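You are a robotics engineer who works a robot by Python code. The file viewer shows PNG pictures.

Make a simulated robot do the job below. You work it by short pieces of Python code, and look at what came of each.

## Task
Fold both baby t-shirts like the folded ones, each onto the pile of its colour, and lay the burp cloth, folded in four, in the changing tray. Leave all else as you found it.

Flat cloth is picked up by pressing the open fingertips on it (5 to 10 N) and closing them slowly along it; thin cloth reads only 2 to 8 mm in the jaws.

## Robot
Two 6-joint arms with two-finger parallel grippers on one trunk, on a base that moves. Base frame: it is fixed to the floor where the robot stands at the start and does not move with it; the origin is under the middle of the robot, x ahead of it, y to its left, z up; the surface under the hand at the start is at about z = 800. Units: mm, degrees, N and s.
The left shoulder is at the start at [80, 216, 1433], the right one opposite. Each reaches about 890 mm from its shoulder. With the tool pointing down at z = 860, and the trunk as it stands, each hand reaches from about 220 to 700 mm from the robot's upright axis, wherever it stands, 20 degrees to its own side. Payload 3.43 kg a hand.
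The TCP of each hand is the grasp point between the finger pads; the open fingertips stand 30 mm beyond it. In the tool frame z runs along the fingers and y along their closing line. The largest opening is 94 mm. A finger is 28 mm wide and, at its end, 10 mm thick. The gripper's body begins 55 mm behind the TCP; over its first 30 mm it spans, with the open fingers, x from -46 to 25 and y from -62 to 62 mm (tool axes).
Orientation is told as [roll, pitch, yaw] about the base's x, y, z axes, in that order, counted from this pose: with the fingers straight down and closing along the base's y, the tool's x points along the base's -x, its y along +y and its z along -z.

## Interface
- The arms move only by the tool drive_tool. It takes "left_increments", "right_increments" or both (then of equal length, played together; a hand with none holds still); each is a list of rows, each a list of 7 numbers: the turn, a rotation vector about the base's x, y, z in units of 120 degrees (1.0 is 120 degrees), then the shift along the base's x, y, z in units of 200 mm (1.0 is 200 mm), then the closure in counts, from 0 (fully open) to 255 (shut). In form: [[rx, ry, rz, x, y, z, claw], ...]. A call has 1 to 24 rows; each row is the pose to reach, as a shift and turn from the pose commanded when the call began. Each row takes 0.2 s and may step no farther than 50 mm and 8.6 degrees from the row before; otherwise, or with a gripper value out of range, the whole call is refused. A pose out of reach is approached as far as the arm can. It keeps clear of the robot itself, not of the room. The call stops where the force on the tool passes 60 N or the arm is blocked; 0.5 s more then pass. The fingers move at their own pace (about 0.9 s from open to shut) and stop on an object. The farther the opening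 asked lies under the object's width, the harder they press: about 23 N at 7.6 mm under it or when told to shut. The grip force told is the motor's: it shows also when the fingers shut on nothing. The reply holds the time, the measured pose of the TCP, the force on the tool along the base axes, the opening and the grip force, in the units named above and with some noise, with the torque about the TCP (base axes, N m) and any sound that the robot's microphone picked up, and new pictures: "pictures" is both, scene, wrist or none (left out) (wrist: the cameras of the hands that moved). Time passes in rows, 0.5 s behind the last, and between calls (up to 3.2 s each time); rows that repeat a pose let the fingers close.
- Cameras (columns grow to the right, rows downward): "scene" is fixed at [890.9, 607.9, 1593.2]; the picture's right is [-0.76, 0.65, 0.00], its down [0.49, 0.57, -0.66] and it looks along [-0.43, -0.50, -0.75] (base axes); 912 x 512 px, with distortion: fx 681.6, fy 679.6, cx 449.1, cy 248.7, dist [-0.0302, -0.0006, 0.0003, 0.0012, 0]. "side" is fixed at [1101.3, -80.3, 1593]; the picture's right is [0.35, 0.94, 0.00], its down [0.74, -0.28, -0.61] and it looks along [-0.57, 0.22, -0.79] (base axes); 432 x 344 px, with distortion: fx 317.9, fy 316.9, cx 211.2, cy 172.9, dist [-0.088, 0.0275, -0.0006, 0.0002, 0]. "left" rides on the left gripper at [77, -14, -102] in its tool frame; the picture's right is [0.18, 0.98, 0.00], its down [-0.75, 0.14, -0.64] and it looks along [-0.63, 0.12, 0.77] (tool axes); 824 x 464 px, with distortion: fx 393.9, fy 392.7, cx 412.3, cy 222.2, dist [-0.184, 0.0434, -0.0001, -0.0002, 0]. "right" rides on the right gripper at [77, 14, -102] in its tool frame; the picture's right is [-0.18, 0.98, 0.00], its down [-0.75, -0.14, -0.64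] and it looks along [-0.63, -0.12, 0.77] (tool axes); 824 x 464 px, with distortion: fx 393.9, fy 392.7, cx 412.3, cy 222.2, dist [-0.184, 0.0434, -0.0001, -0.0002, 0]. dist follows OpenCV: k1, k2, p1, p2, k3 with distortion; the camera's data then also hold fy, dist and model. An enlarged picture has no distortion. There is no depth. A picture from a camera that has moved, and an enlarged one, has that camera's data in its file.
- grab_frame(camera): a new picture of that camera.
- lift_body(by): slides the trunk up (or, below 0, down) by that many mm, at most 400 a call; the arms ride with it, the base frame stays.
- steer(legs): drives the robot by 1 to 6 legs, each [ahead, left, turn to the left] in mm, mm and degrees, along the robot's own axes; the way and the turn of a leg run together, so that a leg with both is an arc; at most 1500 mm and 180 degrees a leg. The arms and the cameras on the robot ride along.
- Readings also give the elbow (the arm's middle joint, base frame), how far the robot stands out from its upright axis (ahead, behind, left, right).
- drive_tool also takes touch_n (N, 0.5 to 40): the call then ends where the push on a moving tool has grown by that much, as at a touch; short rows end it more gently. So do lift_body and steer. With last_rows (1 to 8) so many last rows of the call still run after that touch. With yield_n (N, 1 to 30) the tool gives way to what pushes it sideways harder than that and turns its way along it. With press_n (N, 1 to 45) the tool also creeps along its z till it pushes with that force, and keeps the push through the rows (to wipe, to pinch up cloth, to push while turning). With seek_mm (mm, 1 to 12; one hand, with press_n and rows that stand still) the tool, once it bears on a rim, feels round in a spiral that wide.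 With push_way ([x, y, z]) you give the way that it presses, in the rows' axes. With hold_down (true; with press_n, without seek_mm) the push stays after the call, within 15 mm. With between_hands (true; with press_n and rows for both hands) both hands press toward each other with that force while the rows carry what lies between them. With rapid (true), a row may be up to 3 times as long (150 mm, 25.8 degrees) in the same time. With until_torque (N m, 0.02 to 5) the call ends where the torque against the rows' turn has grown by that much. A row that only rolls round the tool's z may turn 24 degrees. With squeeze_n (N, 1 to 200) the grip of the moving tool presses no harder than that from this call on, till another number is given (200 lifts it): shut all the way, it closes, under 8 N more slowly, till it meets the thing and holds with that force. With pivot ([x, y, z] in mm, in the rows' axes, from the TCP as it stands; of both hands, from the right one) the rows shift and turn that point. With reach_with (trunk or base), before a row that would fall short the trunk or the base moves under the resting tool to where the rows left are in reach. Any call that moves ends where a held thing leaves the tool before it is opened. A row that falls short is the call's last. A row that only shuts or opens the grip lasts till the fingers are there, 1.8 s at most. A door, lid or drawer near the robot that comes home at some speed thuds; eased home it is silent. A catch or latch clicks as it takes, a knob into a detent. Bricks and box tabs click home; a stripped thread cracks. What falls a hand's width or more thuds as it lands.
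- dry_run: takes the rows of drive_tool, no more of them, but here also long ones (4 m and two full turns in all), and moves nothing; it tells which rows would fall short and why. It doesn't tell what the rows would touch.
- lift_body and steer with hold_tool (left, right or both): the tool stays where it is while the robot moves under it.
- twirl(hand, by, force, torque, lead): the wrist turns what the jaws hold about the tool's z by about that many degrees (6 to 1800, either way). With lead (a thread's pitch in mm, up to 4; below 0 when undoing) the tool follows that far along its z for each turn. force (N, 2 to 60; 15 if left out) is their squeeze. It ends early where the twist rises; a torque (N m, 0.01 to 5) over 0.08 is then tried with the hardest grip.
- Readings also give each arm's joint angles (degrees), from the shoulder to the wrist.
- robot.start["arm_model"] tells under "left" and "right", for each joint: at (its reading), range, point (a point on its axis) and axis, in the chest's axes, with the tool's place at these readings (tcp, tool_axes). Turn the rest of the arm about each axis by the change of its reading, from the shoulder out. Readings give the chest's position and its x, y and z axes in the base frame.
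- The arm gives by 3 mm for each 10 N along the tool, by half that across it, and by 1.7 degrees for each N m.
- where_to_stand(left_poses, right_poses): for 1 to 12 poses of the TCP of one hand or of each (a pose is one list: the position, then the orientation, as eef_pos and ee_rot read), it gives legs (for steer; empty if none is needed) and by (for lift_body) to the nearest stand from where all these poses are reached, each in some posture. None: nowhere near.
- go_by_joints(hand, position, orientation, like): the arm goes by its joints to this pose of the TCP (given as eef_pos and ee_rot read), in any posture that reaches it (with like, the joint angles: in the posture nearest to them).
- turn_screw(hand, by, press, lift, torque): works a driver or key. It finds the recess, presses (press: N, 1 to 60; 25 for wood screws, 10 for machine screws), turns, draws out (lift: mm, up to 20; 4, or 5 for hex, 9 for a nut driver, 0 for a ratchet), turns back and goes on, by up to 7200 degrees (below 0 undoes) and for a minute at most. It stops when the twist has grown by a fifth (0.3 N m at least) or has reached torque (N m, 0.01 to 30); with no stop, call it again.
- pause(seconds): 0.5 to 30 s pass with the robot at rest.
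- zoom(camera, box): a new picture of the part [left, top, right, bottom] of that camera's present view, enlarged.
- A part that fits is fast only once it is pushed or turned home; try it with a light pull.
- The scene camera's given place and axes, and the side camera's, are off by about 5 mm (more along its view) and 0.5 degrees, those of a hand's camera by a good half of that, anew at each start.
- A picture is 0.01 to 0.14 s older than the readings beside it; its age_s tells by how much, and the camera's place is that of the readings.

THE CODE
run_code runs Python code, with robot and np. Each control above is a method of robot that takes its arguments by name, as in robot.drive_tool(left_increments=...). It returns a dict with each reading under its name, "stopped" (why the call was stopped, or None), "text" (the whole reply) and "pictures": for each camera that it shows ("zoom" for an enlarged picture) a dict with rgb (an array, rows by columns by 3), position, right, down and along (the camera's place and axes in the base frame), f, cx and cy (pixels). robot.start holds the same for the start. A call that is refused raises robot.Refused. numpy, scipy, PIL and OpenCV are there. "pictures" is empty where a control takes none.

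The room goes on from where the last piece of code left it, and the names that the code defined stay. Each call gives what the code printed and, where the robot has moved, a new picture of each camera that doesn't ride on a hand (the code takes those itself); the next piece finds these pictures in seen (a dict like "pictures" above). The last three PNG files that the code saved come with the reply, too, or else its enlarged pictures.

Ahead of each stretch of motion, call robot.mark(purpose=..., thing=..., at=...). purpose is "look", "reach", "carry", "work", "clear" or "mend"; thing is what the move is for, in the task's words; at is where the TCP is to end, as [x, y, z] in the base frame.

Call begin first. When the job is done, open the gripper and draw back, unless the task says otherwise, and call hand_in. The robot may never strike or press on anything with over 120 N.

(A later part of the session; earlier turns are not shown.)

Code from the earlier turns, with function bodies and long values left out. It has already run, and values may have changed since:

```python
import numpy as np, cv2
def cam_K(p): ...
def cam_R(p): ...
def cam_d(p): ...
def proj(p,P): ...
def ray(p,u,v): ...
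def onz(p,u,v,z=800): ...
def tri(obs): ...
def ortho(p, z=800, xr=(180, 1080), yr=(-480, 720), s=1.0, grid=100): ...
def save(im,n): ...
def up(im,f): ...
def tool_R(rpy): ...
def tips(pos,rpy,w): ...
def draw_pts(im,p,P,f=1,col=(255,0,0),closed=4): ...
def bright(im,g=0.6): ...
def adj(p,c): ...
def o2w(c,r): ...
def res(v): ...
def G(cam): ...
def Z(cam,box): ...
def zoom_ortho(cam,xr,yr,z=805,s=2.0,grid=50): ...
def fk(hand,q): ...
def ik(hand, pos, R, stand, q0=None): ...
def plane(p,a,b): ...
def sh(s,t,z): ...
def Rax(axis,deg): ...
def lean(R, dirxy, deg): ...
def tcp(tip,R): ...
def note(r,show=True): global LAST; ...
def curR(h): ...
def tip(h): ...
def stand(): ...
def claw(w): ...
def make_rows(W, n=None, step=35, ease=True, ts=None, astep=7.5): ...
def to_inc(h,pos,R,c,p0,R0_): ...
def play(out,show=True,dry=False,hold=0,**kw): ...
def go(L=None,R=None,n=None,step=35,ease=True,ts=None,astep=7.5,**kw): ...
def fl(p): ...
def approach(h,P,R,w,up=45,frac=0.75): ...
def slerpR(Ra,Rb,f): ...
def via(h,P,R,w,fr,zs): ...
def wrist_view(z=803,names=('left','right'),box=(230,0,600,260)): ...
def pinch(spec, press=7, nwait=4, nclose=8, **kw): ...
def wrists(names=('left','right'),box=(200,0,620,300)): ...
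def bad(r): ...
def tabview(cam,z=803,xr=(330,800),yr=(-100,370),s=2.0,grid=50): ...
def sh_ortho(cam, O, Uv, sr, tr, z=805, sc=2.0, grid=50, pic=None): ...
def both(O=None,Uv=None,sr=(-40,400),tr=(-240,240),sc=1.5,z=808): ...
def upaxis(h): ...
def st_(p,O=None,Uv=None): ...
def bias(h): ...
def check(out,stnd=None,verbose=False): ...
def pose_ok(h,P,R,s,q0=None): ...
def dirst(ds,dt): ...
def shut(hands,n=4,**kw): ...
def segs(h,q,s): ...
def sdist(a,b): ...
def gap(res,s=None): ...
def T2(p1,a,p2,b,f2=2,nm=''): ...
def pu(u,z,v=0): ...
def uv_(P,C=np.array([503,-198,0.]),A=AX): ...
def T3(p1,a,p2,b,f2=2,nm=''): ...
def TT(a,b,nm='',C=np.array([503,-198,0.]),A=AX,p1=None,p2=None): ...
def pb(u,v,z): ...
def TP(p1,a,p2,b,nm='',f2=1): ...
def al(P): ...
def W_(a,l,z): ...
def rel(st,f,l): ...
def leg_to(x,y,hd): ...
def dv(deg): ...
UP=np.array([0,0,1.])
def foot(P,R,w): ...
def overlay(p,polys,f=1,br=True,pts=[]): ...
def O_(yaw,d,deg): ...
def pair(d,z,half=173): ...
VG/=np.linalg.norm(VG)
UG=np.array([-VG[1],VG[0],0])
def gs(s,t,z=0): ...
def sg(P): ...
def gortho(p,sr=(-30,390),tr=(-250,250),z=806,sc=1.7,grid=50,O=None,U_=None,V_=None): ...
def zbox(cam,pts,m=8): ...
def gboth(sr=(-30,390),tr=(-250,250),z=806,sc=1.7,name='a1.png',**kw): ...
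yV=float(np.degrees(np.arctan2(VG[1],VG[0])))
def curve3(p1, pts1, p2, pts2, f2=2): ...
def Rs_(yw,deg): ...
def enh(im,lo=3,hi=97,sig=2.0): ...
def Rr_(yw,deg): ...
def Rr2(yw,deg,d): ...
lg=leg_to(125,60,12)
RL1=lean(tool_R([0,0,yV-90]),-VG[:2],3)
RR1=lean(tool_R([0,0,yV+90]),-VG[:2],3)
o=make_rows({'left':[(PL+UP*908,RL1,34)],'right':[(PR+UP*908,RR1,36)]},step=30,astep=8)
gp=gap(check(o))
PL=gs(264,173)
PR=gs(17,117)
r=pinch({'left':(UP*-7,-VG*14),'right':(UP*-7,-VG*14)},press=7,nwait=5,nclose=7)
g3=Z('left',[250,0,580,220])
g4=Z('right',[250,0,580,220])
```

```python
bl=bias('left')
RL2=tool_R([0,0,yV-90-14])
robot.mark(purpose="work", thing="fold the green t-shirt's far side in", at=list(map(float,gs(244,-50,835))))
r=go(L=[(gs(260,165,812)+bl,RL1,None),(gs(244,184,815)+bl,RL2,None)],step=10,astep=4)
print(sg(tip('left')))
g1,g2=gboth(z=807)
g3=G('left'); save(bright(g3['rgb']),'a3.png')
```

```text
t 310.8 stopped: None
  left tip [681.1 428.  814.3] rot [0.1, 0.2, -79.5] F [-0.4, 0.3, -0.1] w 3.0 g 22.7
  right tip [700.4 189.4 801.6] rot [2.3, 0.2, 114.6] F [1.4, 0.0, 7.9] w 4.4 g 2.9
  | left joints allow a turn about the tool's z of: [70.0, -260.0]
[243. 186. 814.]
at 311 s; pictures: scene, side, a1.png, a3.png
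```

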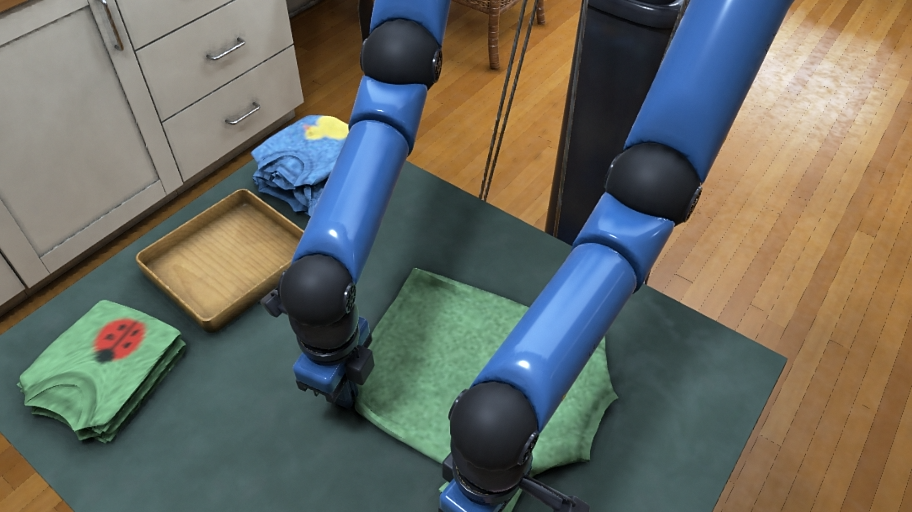

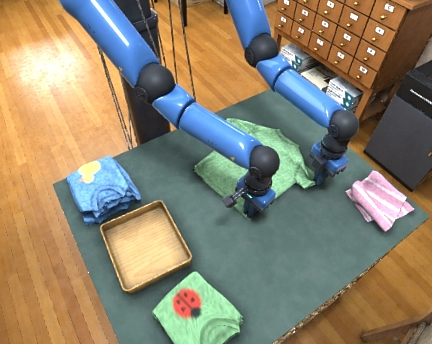

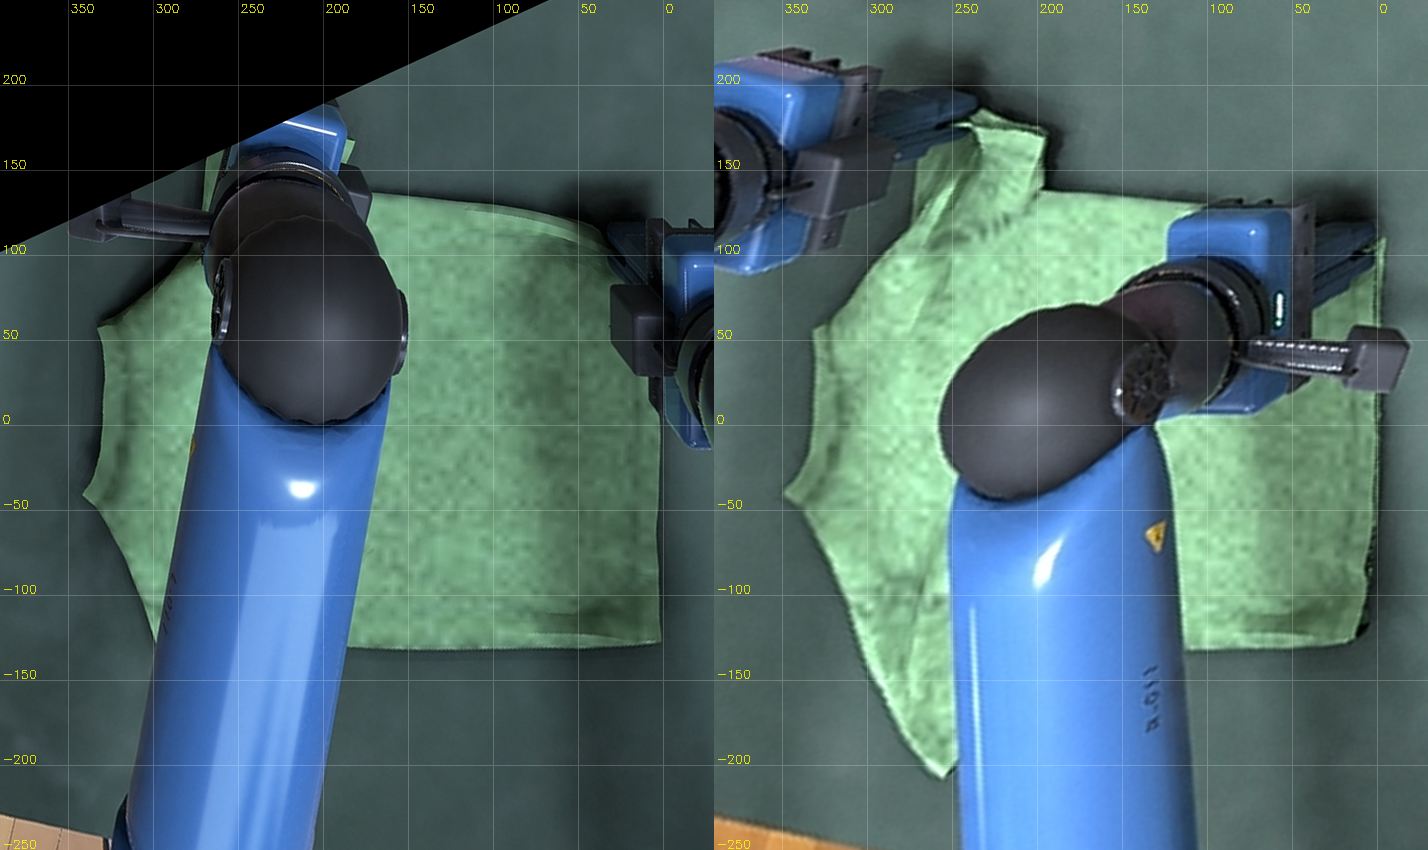

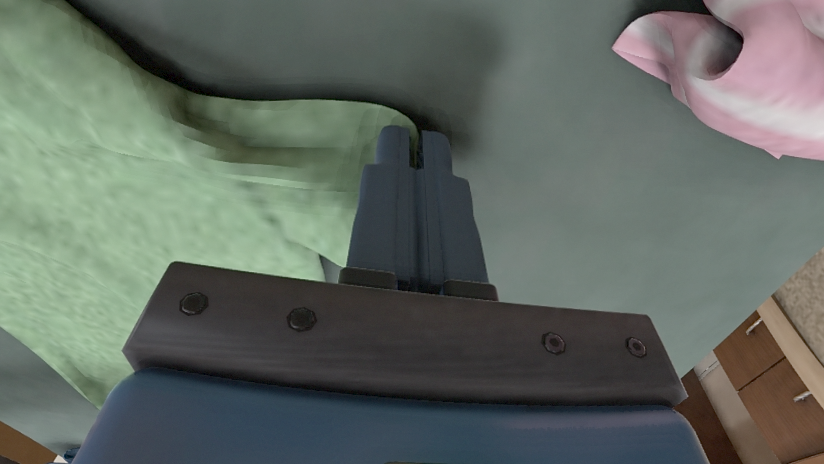

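```python
def arcW(s0,s1,t0,t1,z0,z1,h,y0,y1,leandir,leans,b,phis=(30,60,90,120,150,180)):
    W=[]; mid=(t0+t1)/2; R=(t0-t1)/2
    for ph,ln in zip(phis,leans):
        f=ph/180; P=gs(s0+(s1-s0)*f, mid+R*np.cos(np.radians(ph)), z0+(z1-z0)*f+h*np.sin(np.radians(ph)))+b
        W.append((P,lean(tool_R([0,0,y0+(y1-y0)*f]),leandir[:2],ln),None))
    return W
br=bias('right')
leans=(0,4,14,30,44,52)
WL=arcW(243,243,186,-26,812,822,84,yV-90-14,yV-90+8,VG,leans,np.zeros(3))
WR=arcW(19,19,104,32,804,818,28,yV+90,yV+90,VG,leans,br)
o=make_rows({'left':WL,'right':WR},step=20,astep=5)
play(o,dry=True); gp=gap(check(o)); print(gp)
if gp>25: r=play(o)
g1,g2=gboth(z=810)
g3=G('left'); g4=G('right'); save(np.vstack([g3['rgb'][:300],g4['rgb'][:300]]),'a3.png')
```

```text
dry 18 rows: every row is in reach
left err 0.0 min [ -21.  -29.    0.   58.  -40. -105.  -93.] max [  3.  32.   0. 123.  -0. -44. -28.] elbow z 1014.0
right err 0.0 min [-32.  -6.   0.  42. -23. -91. -80.] max [-23.  40.   0.  97.   0. -40. -60.] elbow z 1014.0
arm gap [138 139 140 139 138 136 135 133 133 132 132 132 132 132 132 133 134 134]
131.50926717523726
t 315.5 stopped: None
  left tip [490.8 340.4 821.4] rot [51.6, -6.4, -60.1] F [0.2, 0.3, 0.8] w 2.5 g 22.9
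  right tip [635.7 157.8 820.1] rot [-51.6, 0.2, 115.2] F [-0.5, 0.6, 0.2] w 2.6 g 22.9
  | left joints allow a turn about the tool's z of: [140.0, -200.0] | right joints allow a turn about the tool's z of: [230.0, -110.0]
at 316 s; pictures: scene, side, a1.png, a3.png
```

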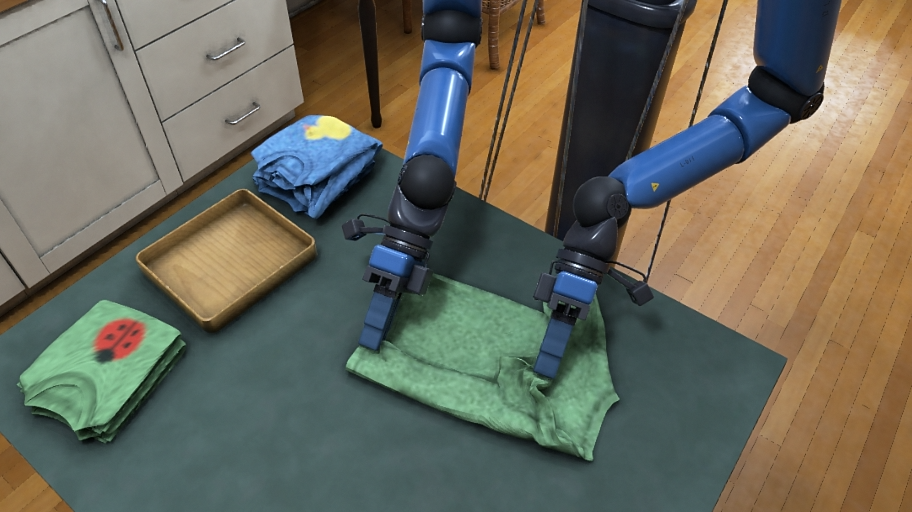

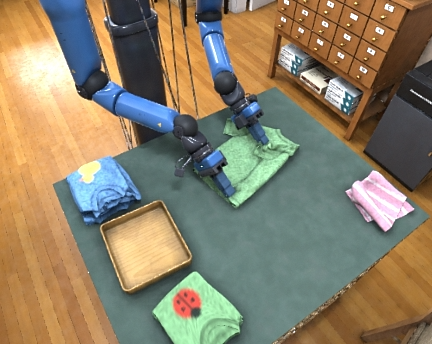

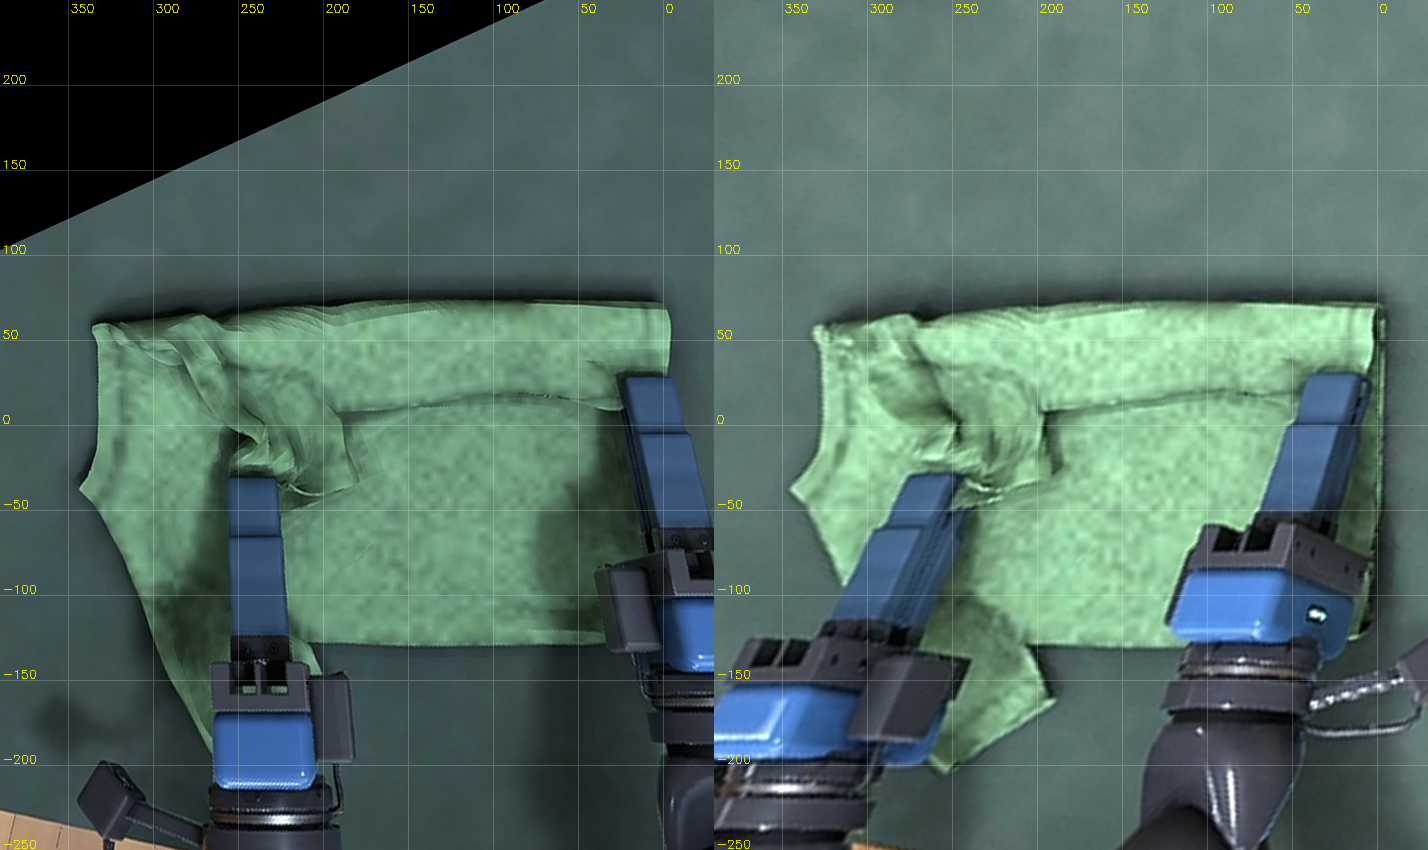

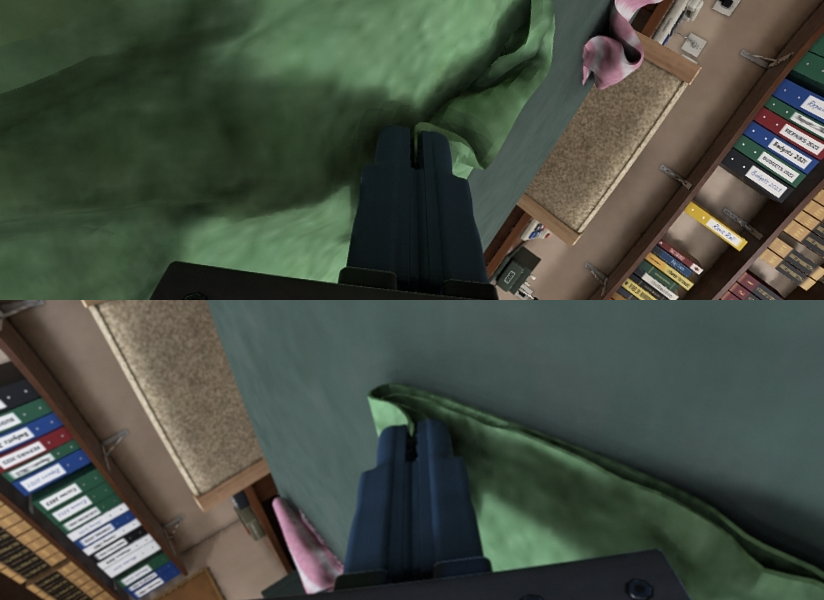

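```python
tl,tr=tip('left'),tip('right')
r=go(L=[(tl-VG*16+UG*3+UP*1,None,None)],R=[(tr-VG*6-UP*1,None,None)],n=4)
g5=Z('side',[225,125,305,185]); save(up(g5['rgb'],2),'a2.png')
g4=Z('scene',[470,330,640,470]); save(g4['rgb'],'a1.png')
g3=Z('left',[330,0,640,220]); save(bright(g3['rgb']),'a3.png')
```

```text
t 316.9 stopped: None
  left tip [473.7 334.4 823.1] rot [51.6, -6.4, -60.1] F [0.2, 1.0, -0.7] w 2.5 g 23.2
  right tip [630.3 154.8 819.2] rot [-51.6, 0.2, 115.0] F [-0.2, 0.3, 0.1] w 2.6 g 23.2
  | left joints allow a turn about the tool's z of: [140.0, -190.0] | right joints allow a turn about the tool's z of: [230.0, -110.0]
at 317 s; pictures: scene, side, a2.png, a1.png, a3.png
```

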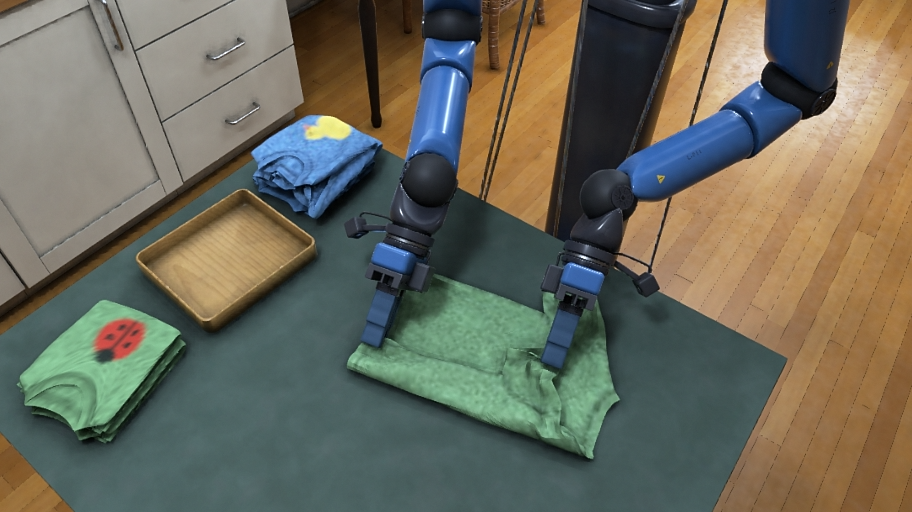

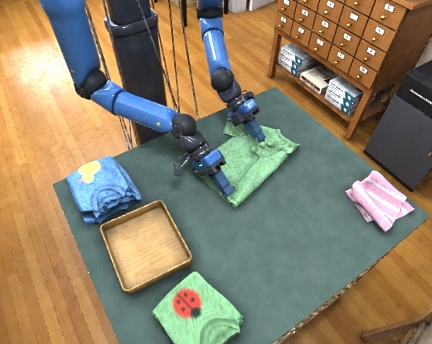

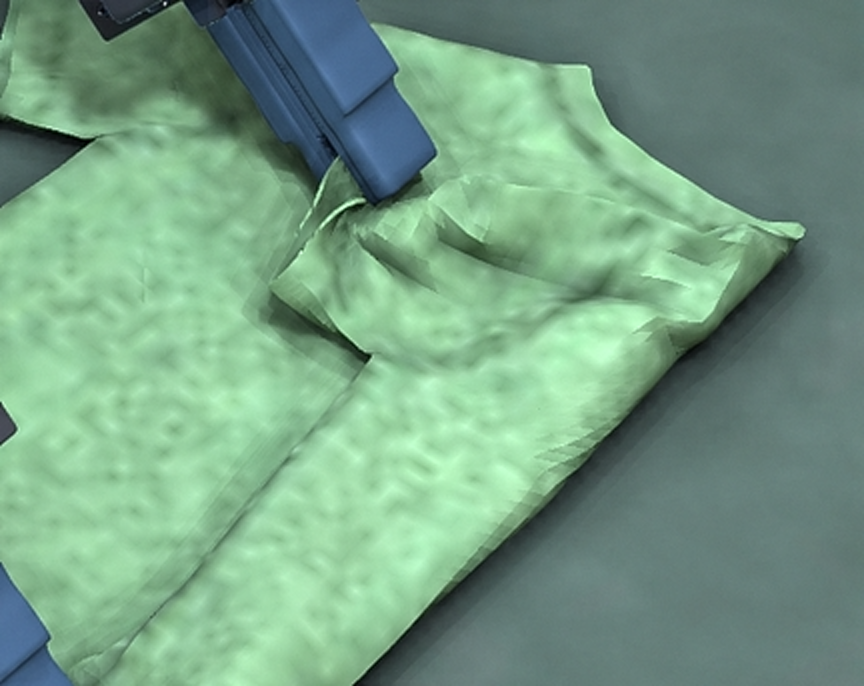

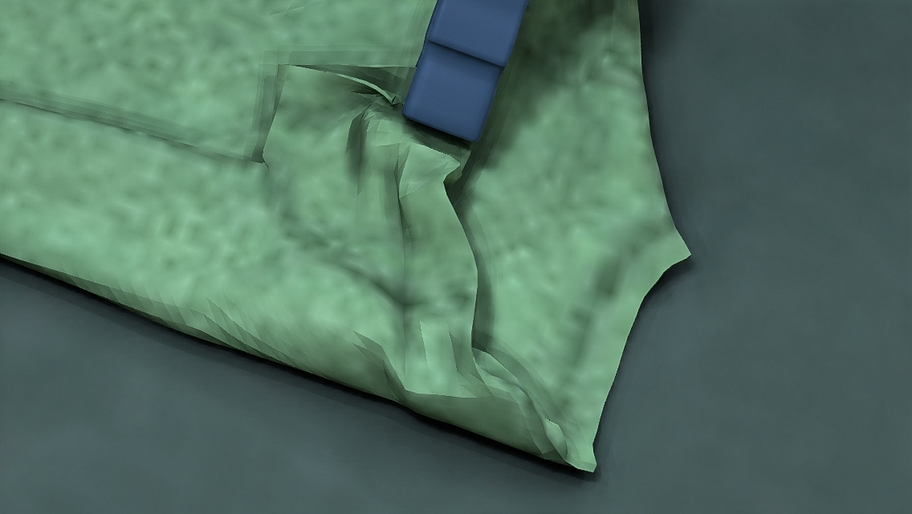

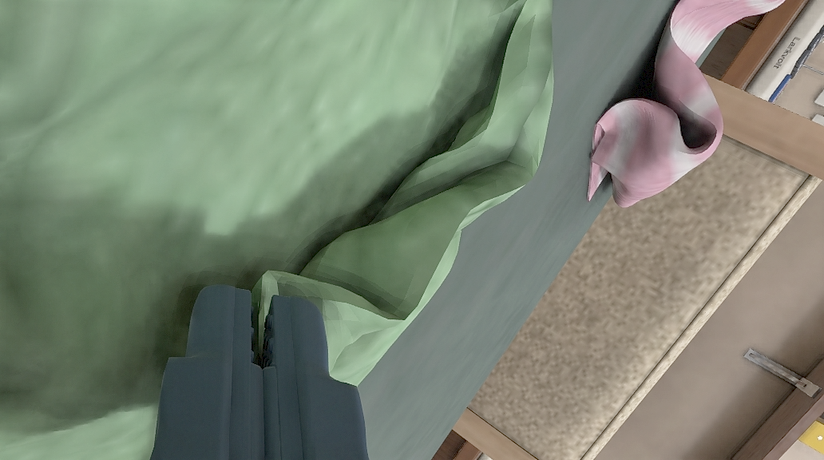

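```python
tl,tr=tip('left'),tip('right'); Rl,Rr=curR('left'),curR('right')
RLg=tool_R([0,0,yV-90]); RRg=tool_R([0,0,yV+90])
WL=[(tl+UG*6-VG*4+UP*1,Rl,18),(tl+UG*8-VG*30+UP*3,slerpR(Rl,RLg,0.1),20),(tl+UG*6-VG*60+UP*40,slerpR(Rl,RLg,0.45),26),(gs(243,-160,880),slerpR(Rl,RLg,0.85),34)]
WR=[(tr+UP*3,Rr,18),(tr-VG*28+UP*5,slerpR(Rr,RRg,0.1),20),(tr-VG*65+UP*42,slerpR(Rr,RRg,0.45),26),(gs(17,-85,880),slerpR(Rr,RRg,0.85),36)]
o=make_rows({'left':WL,'right':WR},n=13,ts=[0.2,0.42,0.68,1.0],ease=False)
play(o,dry=True); gp=gap(check(o)); print(gp)
robot.mark(purpose="reach", thing="green t-shirt's near sleeve and hem corner", at=list(map(float,gs(240,-190,833))))
if gp>25: r=play(o)
g1,g2=gboth(z=808)
g3=G('left'); g4=G('right'); save(np.vstack([g3['rgb'][:300],g4['rgb'][:300]]),'a3.png')
```

```text
dry 13 rows: every row is in reach
left err 0.0 min [ -24.  -35.    0.  114.  -41. -104.  -60.] max [-17. -26.   0. 137.  -4. -44. -26.] elbow z 1036.0
right err 0.0 min [ -33.  -10.    0.   96.  -23. -107.  -74.] max [-30.   1.   0. 115.  -2. -41. -61.] elbow z 1013.0
arm gap [145 148 149 150 151 151 151 150 149 148 147 145 144]
143.9309897655211
t 320.2 stopped: None
  left tip [366.4 281.7 879.4] rot [7.8, -0.7, -64.2] F [0.4, -0.4, 0.6] w 36.8 g 0.0
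  right tip [530.7 109.7 879.6] rot [-7.7, -0.2, 114.7] F [0.0, 0.1, 0.6] w 36.3 g 0.1
  | left joints allow a turn about the tool's z of: [110.0, -230.0] | right joints allow a turn about the tool's z of: [240.0, -90.0]
at 320 s; pictures: scene, side, a1.png, a3.png
```

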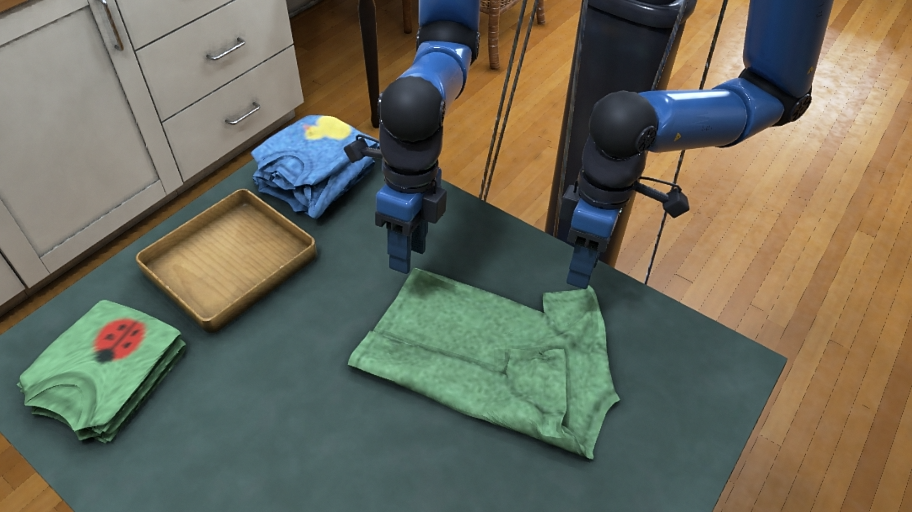

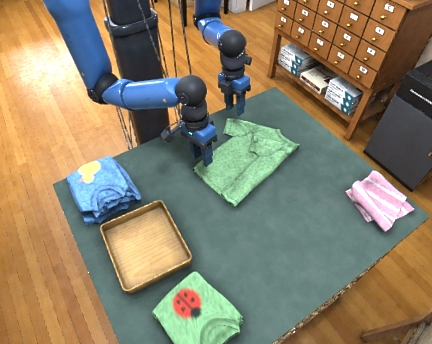

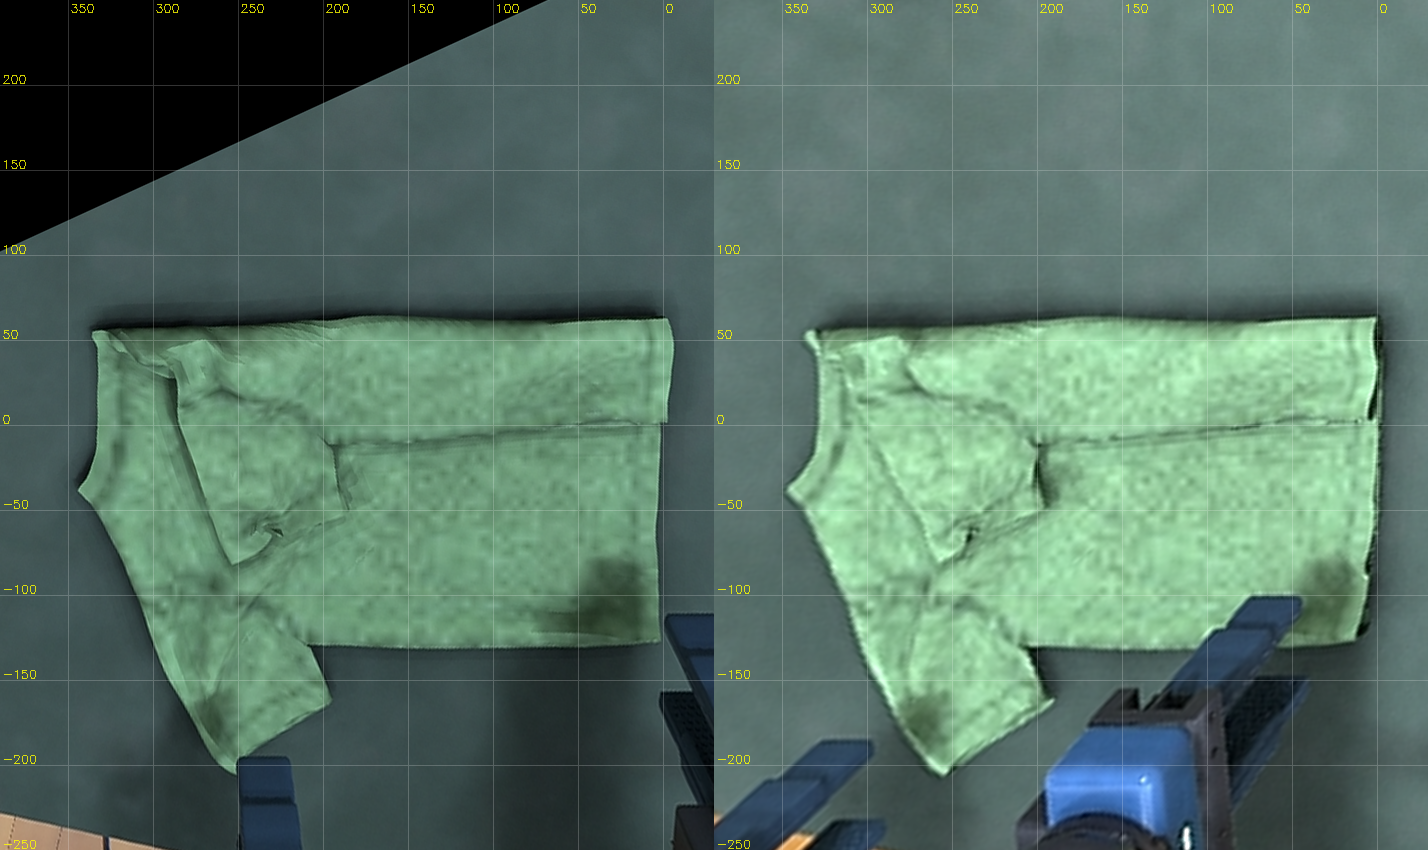

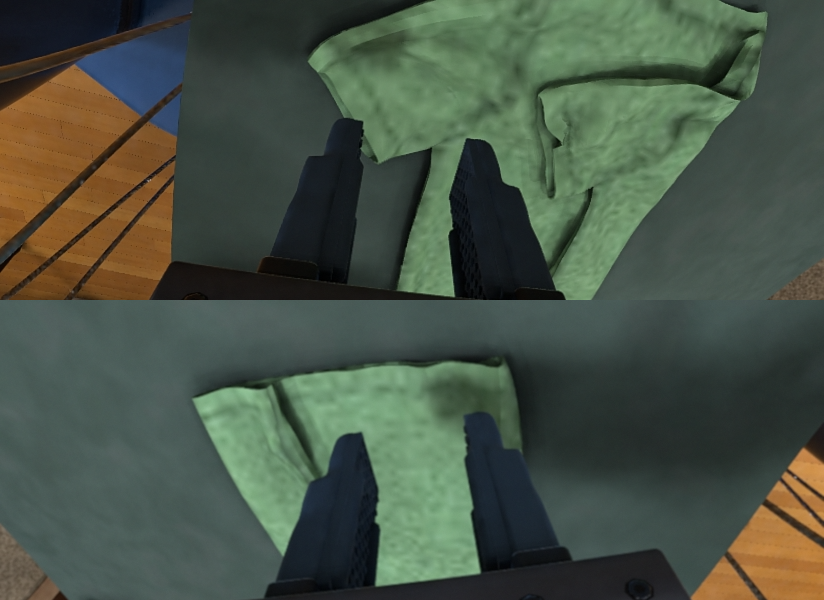

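```python
s0=stand()
for cz in (1380,1400,1420,1440,1460):
    st=(s0[0],s0[1],s0[2],cz); row=[]
    for h,P,R0 in [('left',gs(247,4,826),RLg),('left',gs(247,-40,880),RLg),('left',gs(247,-87,893),RLg),('right',gs(17,-40,816),RRg),('right',gs(17,-74,840),RRg)]:
        best=None
        for ln in range(-20,56,2):
            q,e=pose_ok(h,P,lean(R0,-VG[:2],ln),st)
            if e<0.5 and q[5]>=-111 and q[3]>=24: best=ln
        row.append(best)
    print(cz,row,pose_ok('left',gs(247,-190,803),RLg,st)[0])
```

```text
1380 [8, -4, -6, 38, 6] [-16. -28.   0. 123.   0. -96. -61.]
1400 [14, 0, -2, 34, 12] [-16. -27.   0. 120.   0. -92. -61.]
1420 [44, 4, 2, 32, 42] [-16. -27.   0. 116.   0. -89. -61.]
1440 [40, 8, 6, 28, 40] [-16. -27.   0. 112.   0. -86. -61.]
1460 [38, 12, 10, 26, 36] [-16. -26.   0. 108.   0. -82. -61.]
at 320 s; pictures: none, as the robot has not moved
```

```python
st=(s0[0],s0[1],s0[2],1440)
for h,P,R0 in [('left',gs(247,4,826),RLg),('left',gs(247,-10,858),RLg),('right',gs(17,-40,816),RRg),('right',gs(17,-10,816),RRg)]:
    print(h,[(ln,int(pose_ok(h,P,lean(R0,-VG[:2],ln),st)[0][5]),int(pose_ok(h,P,lean(R0,-VG[:2],ln),st)[0][3])) for ln in range(0,45,5)])
PL=gs(248,-192); PR=gs(18,-121)
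RL1=lean(tool_R([0,0,yV-90+8]),VG[:2],3); RR1=lean(RRg,VG[:2],3)
r=robot.lift_body(by=62); note(r,False)
o=make_rows({'left':[(PL+UP*848,RL1,35)],'right':[(PR+UP*848,RR1,36)]},step=28,astep=6)
play(o,dry=True); gp=gap(check(o)); print(gp)
if gp>25: r=play(o)
g3=Z('left',[250,0,580,220]); g4=Z('right',[250,0,580,220])
save(np.vstack([overlay(g3,foot(PL+UP*803,RL1,35),br=False),overlay(g4,foot(PR+UP*803,RR1,36),br=False)]),'a3.png')
```

```text
left [(0, -93, 92), (5, -98, 88), (10, -101, 83), (15, -104, 78), (20, -107, 72), (25, -108, 65), (30, -110, 57), (35, -109, 47), (40, -107, 33)]
left [(0, -99, 100), (5, -104, 96), (10, -107, 92), (15, -111, 87), (20, -114, 82), (25, -115, 76), (30, -115, 68), (35, -115, 58), (40, -115, 46)]
right [(0, -89, 79), (5, -93, 74), (10, -96, 68), (15, -98, 61), (20, -99, 53), (25, -99, 42), (30, -94, 23), (35, -91, 13), (40, -93, 13)]
right [(0, -88, 72), (5, -91, 66), (10, -93, 59), (15, -94, 51), (20, -93, 40), (25, -84, 12), (30, -87, 12), (35, -89, 13), (40, -91, 12)]
dry 21 rows: every row is in reach
left err 0.0 min [ -18.  -30.    0.  122.   -3. -103.   55.] max [-17. -26.   0. 136.  -2. -90.  64.] elbow z 1098.0
right err 41.9 min [ -35.   -4.    0.  102.   -6. -106. -172.] max [-30.   0.   0. 113.  -1. -95. -72.] elbow z 1075.0
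arm gap [ 67  76  86  90  91  92  94  96  98 101 104 107 111 114 118 121 122 122
 123 123 121]
67.19352057227877
t 326.3 stopped: None
  left tip [336.6 274.3 848. ] rot [2.8, -0.6, -57.4] F [0.8, -0.5, -0.1] w 35.3 g 0.1
  right tip [496.6  93.6 848.6] rot [1.3, -2.5, 0.1] F [0.3, 0.0, 0.2] w 36.3 g 0.1
  | left joints allow a turn about the tool's z of: [120.0, -220.0] | right joints allow a turn about the tool's z of: [130.0, -210.0]
at 326 s; pictures: scene, side, a3.png
```

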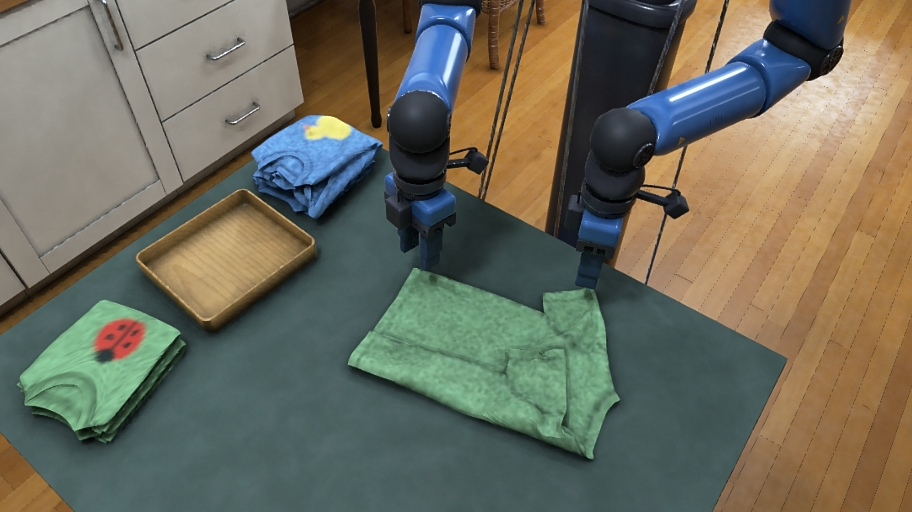

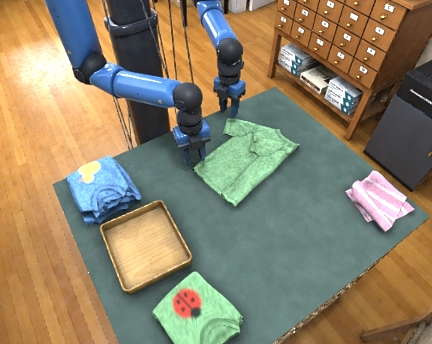

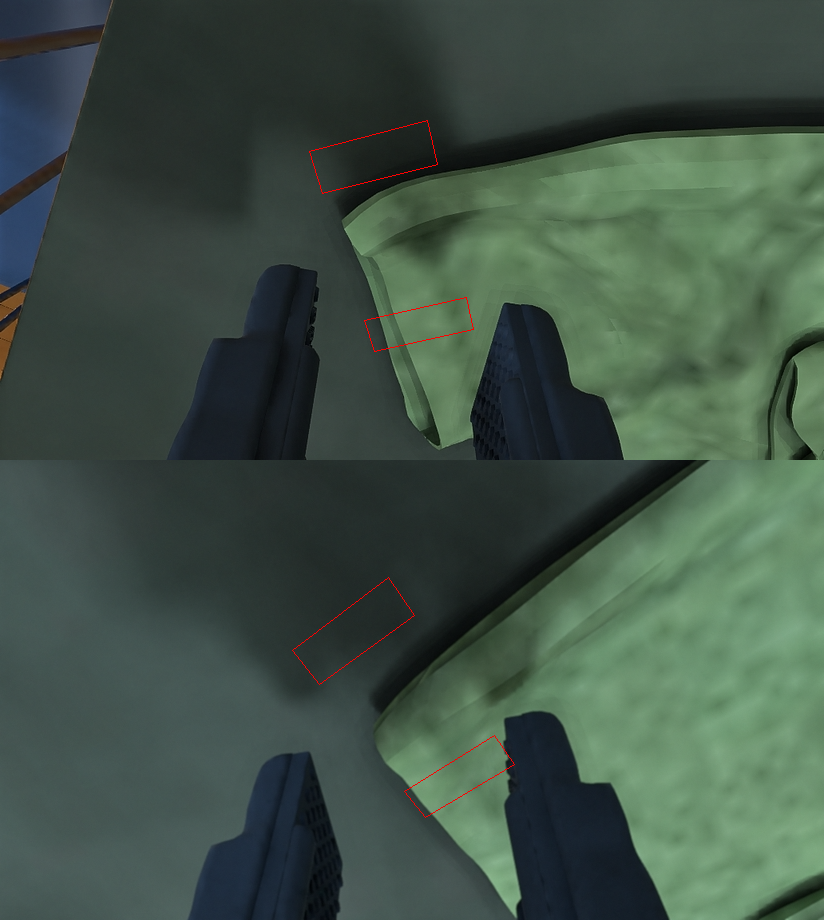

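```python
print(np.round(R0,2))
R0=np.diag([-1.,1,-1])
print(np.round(tool_R([0,0,0]),2), np.round(tool_R([0,0,yV+90])-RRg,3).max(), np.round(curR('left'),2), sg(tip('left')), sg(tip('right')))
RL1=lean(tool_R([0,0,yV-90+8]),VG[:2],3); RRh=tool_R([0,0,yV-90]); RR1=lean(RRh,VG[:2],3)
o=make_rows({'right':[(PR+UP*840,RR1,36)]},step=28,astep=8)
play(o,dry=True); gp=gap(check(o)); print(gp)
robot.mark(purpose="mend", thing="right hand's turn for the green t-shirt's near hem corner", at=list(map(float,PR+UP*870)))
if gp>25: r=play(o)
g3=Z('left',[250,0,580,220]); g4=Z('right',[250,0,580,220])
save(np.vstack([overlay(g3,foot(PL+UP*803,RL1,35),br=False),overlay(g4,foot(PR+UP*803,RR1,36),br=False)]),'a3.png')
```

```text
[[ 0.42 -0.91  0.  ]
 [-0.91 -0.42  0.  ]
 [ 0.    0.   -1.  ]]
[[-1.  0.  0.]
 [ 0.  1.  0.]
 [ 0.  0. -1.]] 0.0 [[-0.54  0.84  0.05]
 [ 0.84  0.54  0.02]
 [-0.01  0.05 -1.  ]] [ 248. -191.  848.] [  17. -122.  849.]
dry 10 rows: every row is in reach
right err 0.0 min [-31.  -4.   0. 101.  -1. -95.  45.] max [-30.  -4.   0. 102.  -1. -94. 108.] elbow z 1075.0
arm gap [111 105  99  95  93  92  93  94  97  99]
92.46963134454035
t 328.7 stopped: None
  left tip [336.5 274.2 848.1] rot [2.8, -0.6, -57.4] F [0.4, 0.4, 0.0] w 35.3 g 0.1
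  right tip [496.6  95.4 839.7] rot [3.2, -0.1, -65.4] F [-0.3, 0.1, -0.4] w 36.3 g 0.1
  | right joints allow a turn about the tool's z of: [60.0, -280.0]
at 329 s; pictures: scene, side, a3.png
```

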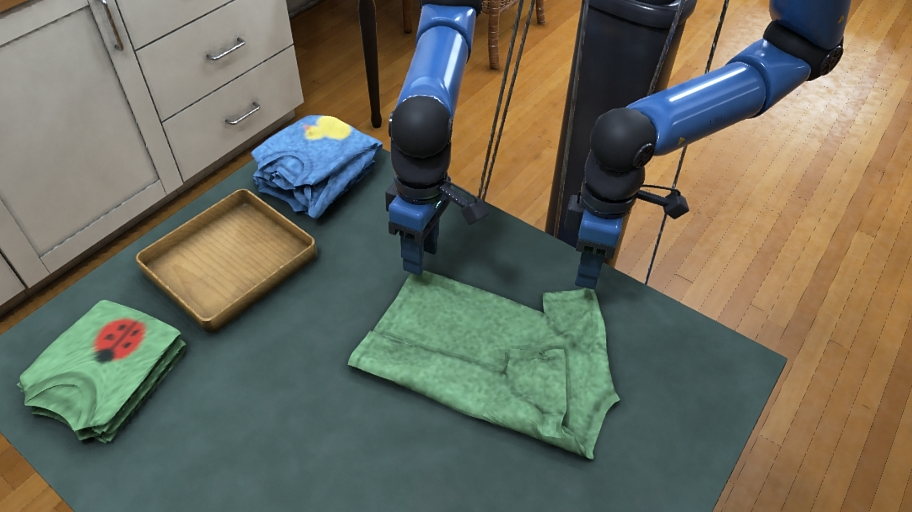

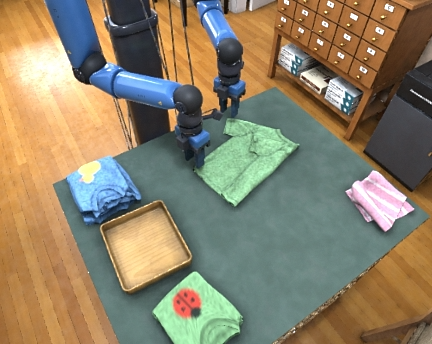

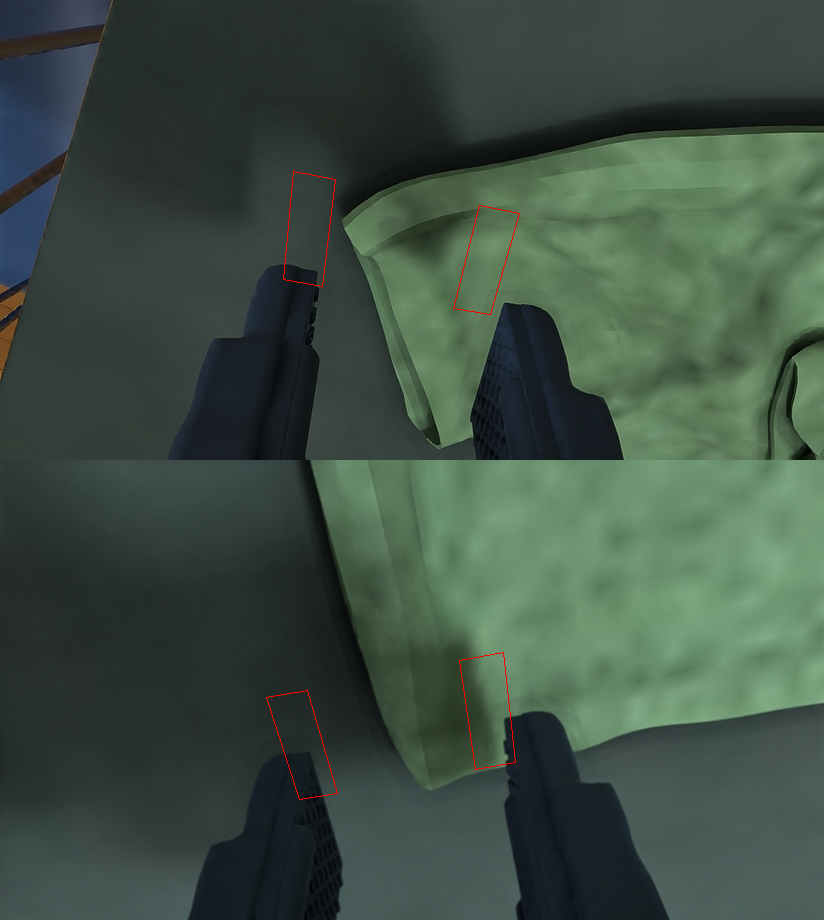

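```python
PL=gs(254,-195); PR=gs(20,-119)
robot.mark(purpose="reach", thing="green t-shirt's near sleeve and hem corner", at=list(map(float,gs(254,-181,832))))
r=go(L=[(PL+UP*812,RL1,36)],R=[(PR+UP*812,RR1,36)],step=18)
e2=curR('left')[:,1]*np.array([1,1,0]); e2=e2/np.linalg.norm(e2)*np.sign(e2@VG)
r=pinch({'left':(UP*-7,e2*14),'right':(UP*-7,VG*14)},press=7,nwait=5,nclose=7)
print(sg(tip('left')),sg(tip('right')),bias('left'),bias('right'))
g3=Z('left',[250,0,580,220]); g4=Z('right',[250,0,580,220])
save(np.vstack([bright(g3['rgb']),bright(g4['rgb'])]),'a3.png')
bl,br=bias('left'),bias('right')
tl,tr=sg(tip('left')),sg(tip('right'))
WL=arcW(tl[0],tl[0]-2,tl[1],8,803,824,78,yV-90+8,yV-90-8,-VG,(-2,0,3,7,15,27),bl)
WR=arcW(tr[0],tr[0],tr[1],-41,803,816,26,yV-90,yV-90,-VG,(-2,0,5,12,18,23),br)
o=make_rows({'left':WL,'right':WR},step=20,astep=5)
play(o,dry=True); gp=gap(check(o)); print(gp)
```

```text
t 330.1 stopped: None
  left tip [330.1 277.6 812.5] rot [3.2, -0.4, -57.4] F [0.8, 0.0, -0.6] w 36.2 g 0.0
  right tip [497.9  97.4 812.9] rot [2.7, -0.3, -65.3] F [0.1, -0.1, 0.2] w 36.3 g 0.2
  | left joints allow a turn about the tool's z of: [120.0, -220.0] | right joints allow a turn about the tool's z of: [60.0, -280.0]
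t 333.8 stopped: None
  left tip [339.9 284.6 802. ] rot [3.0, -0.6, -57.3] F [-2.0, -0.9, 5.5] w 2.5 g 23.4
  right tip [509.5 102.5 801.4] rot [2.8, -0.1, -65.3] F [-0.3, -2.1, 7.2] w 3.5 g 22.9
  | left joints allow a turn about the tool's z of: [120.0, -220.0] | right joints allow a turn about the tool's z of: [60.0, -280.0]
[ 256. -184.  802.] [  20. -106.  801.] [-1.6  -0.72  3.3 ] [-0.24 -1.68  4.32]
dry 16 rows: every row is in reach
left err 0.0 min [ -14.  -28.    0.   62.   -1. -112.  -87.] max [  3.  20.   0. 122.   5. -84. -55.] elbow z 1076.0
right err 0.0 min [ -30.   -1.    0.   49.   -1. -103.  101.] max [-25.  29.   0.  94.   5. -88. 107.] elbow z 1077.0
arm gap [109 107 106 104 101 100  99  98  97  97  96  96  95  96  96  96]
95.20764953523769
at 334 s; pictures: scene, side, a3.png
```

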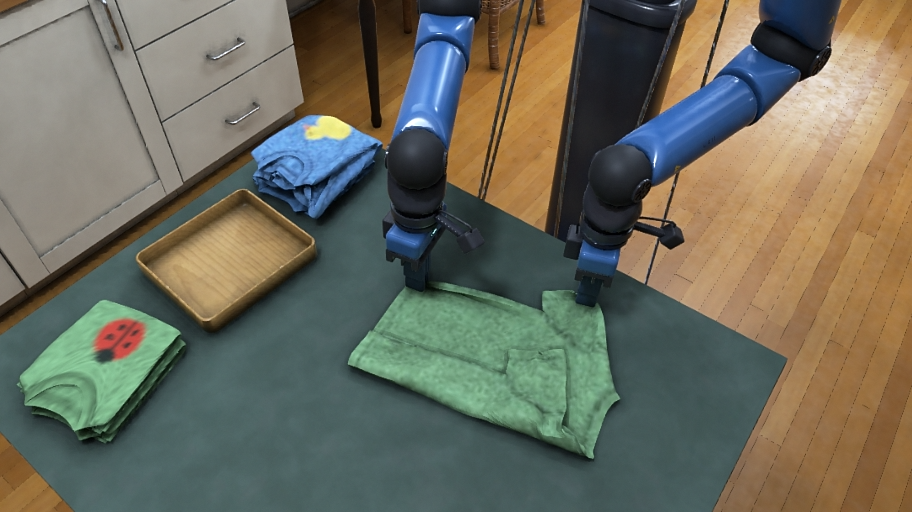

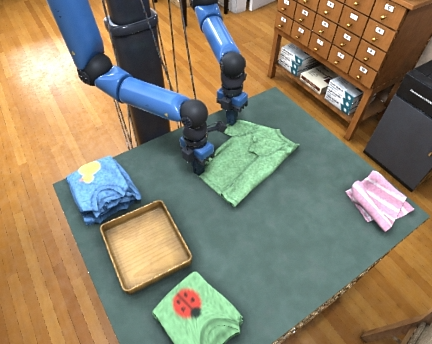

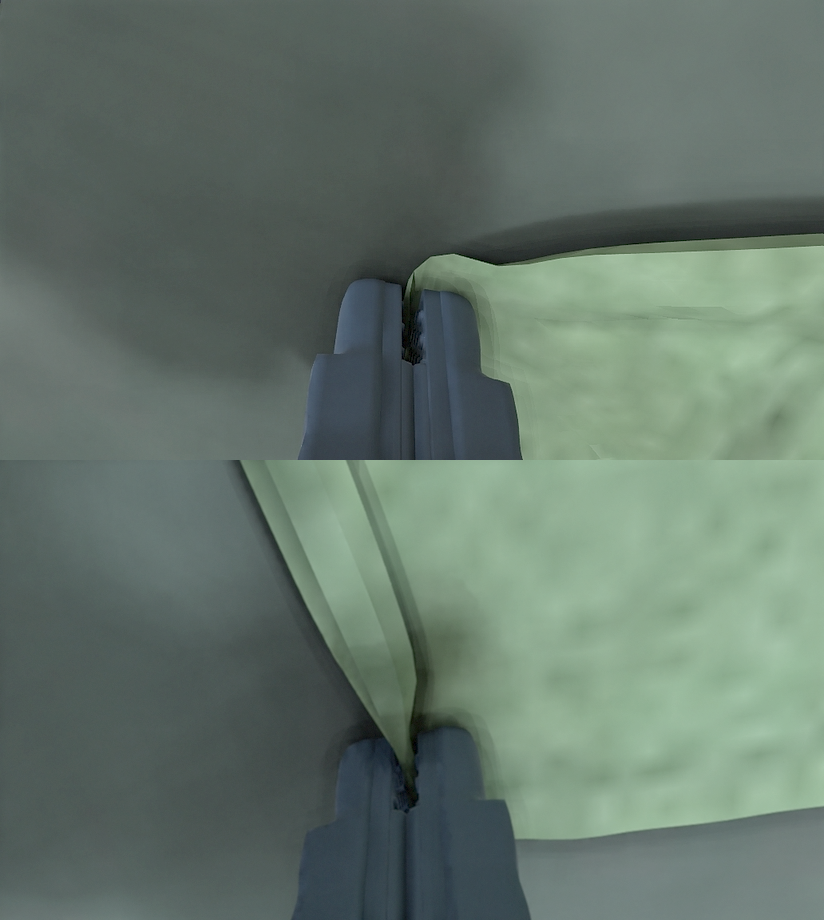

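```python
robot.mark(purpose="work", thing="fold the green t-shirt's near side in", at=list(map(float,gs(254,22,851))))
r=play(o)
print(sg(tip('left')),sg(tip('right')))
g1,g2=gboth(z=810)
g3=G('left'); g4=G('right'); save(np.vstack([bright(g3['rgb'])[:300],bright(g4['rgb'])[:300]]),'a3.png')
```

```text
t 337.5 stopped: None
  left tip [516.3 363.7 824.7] rot [-26.5, -3.4, -72.5] F [-0.1, -0.8, 0.0] w 2.5 g 22.9
  right tip [570.  128.  818.8] rot [-22.8, 0.3, -65.3] F [-0.6, -0.2, -0.3] w 3.0 g 23.3
  | left joints allow a turn about the tool's z of: [80.0, -260.0] | right joints allow a turn about the tool's z of: [70.0, -270.0]
[254.   9. 825.] [ 18. -41. 819.]
at 338 s; pictures: scene, side, a1.png, a3.png
```

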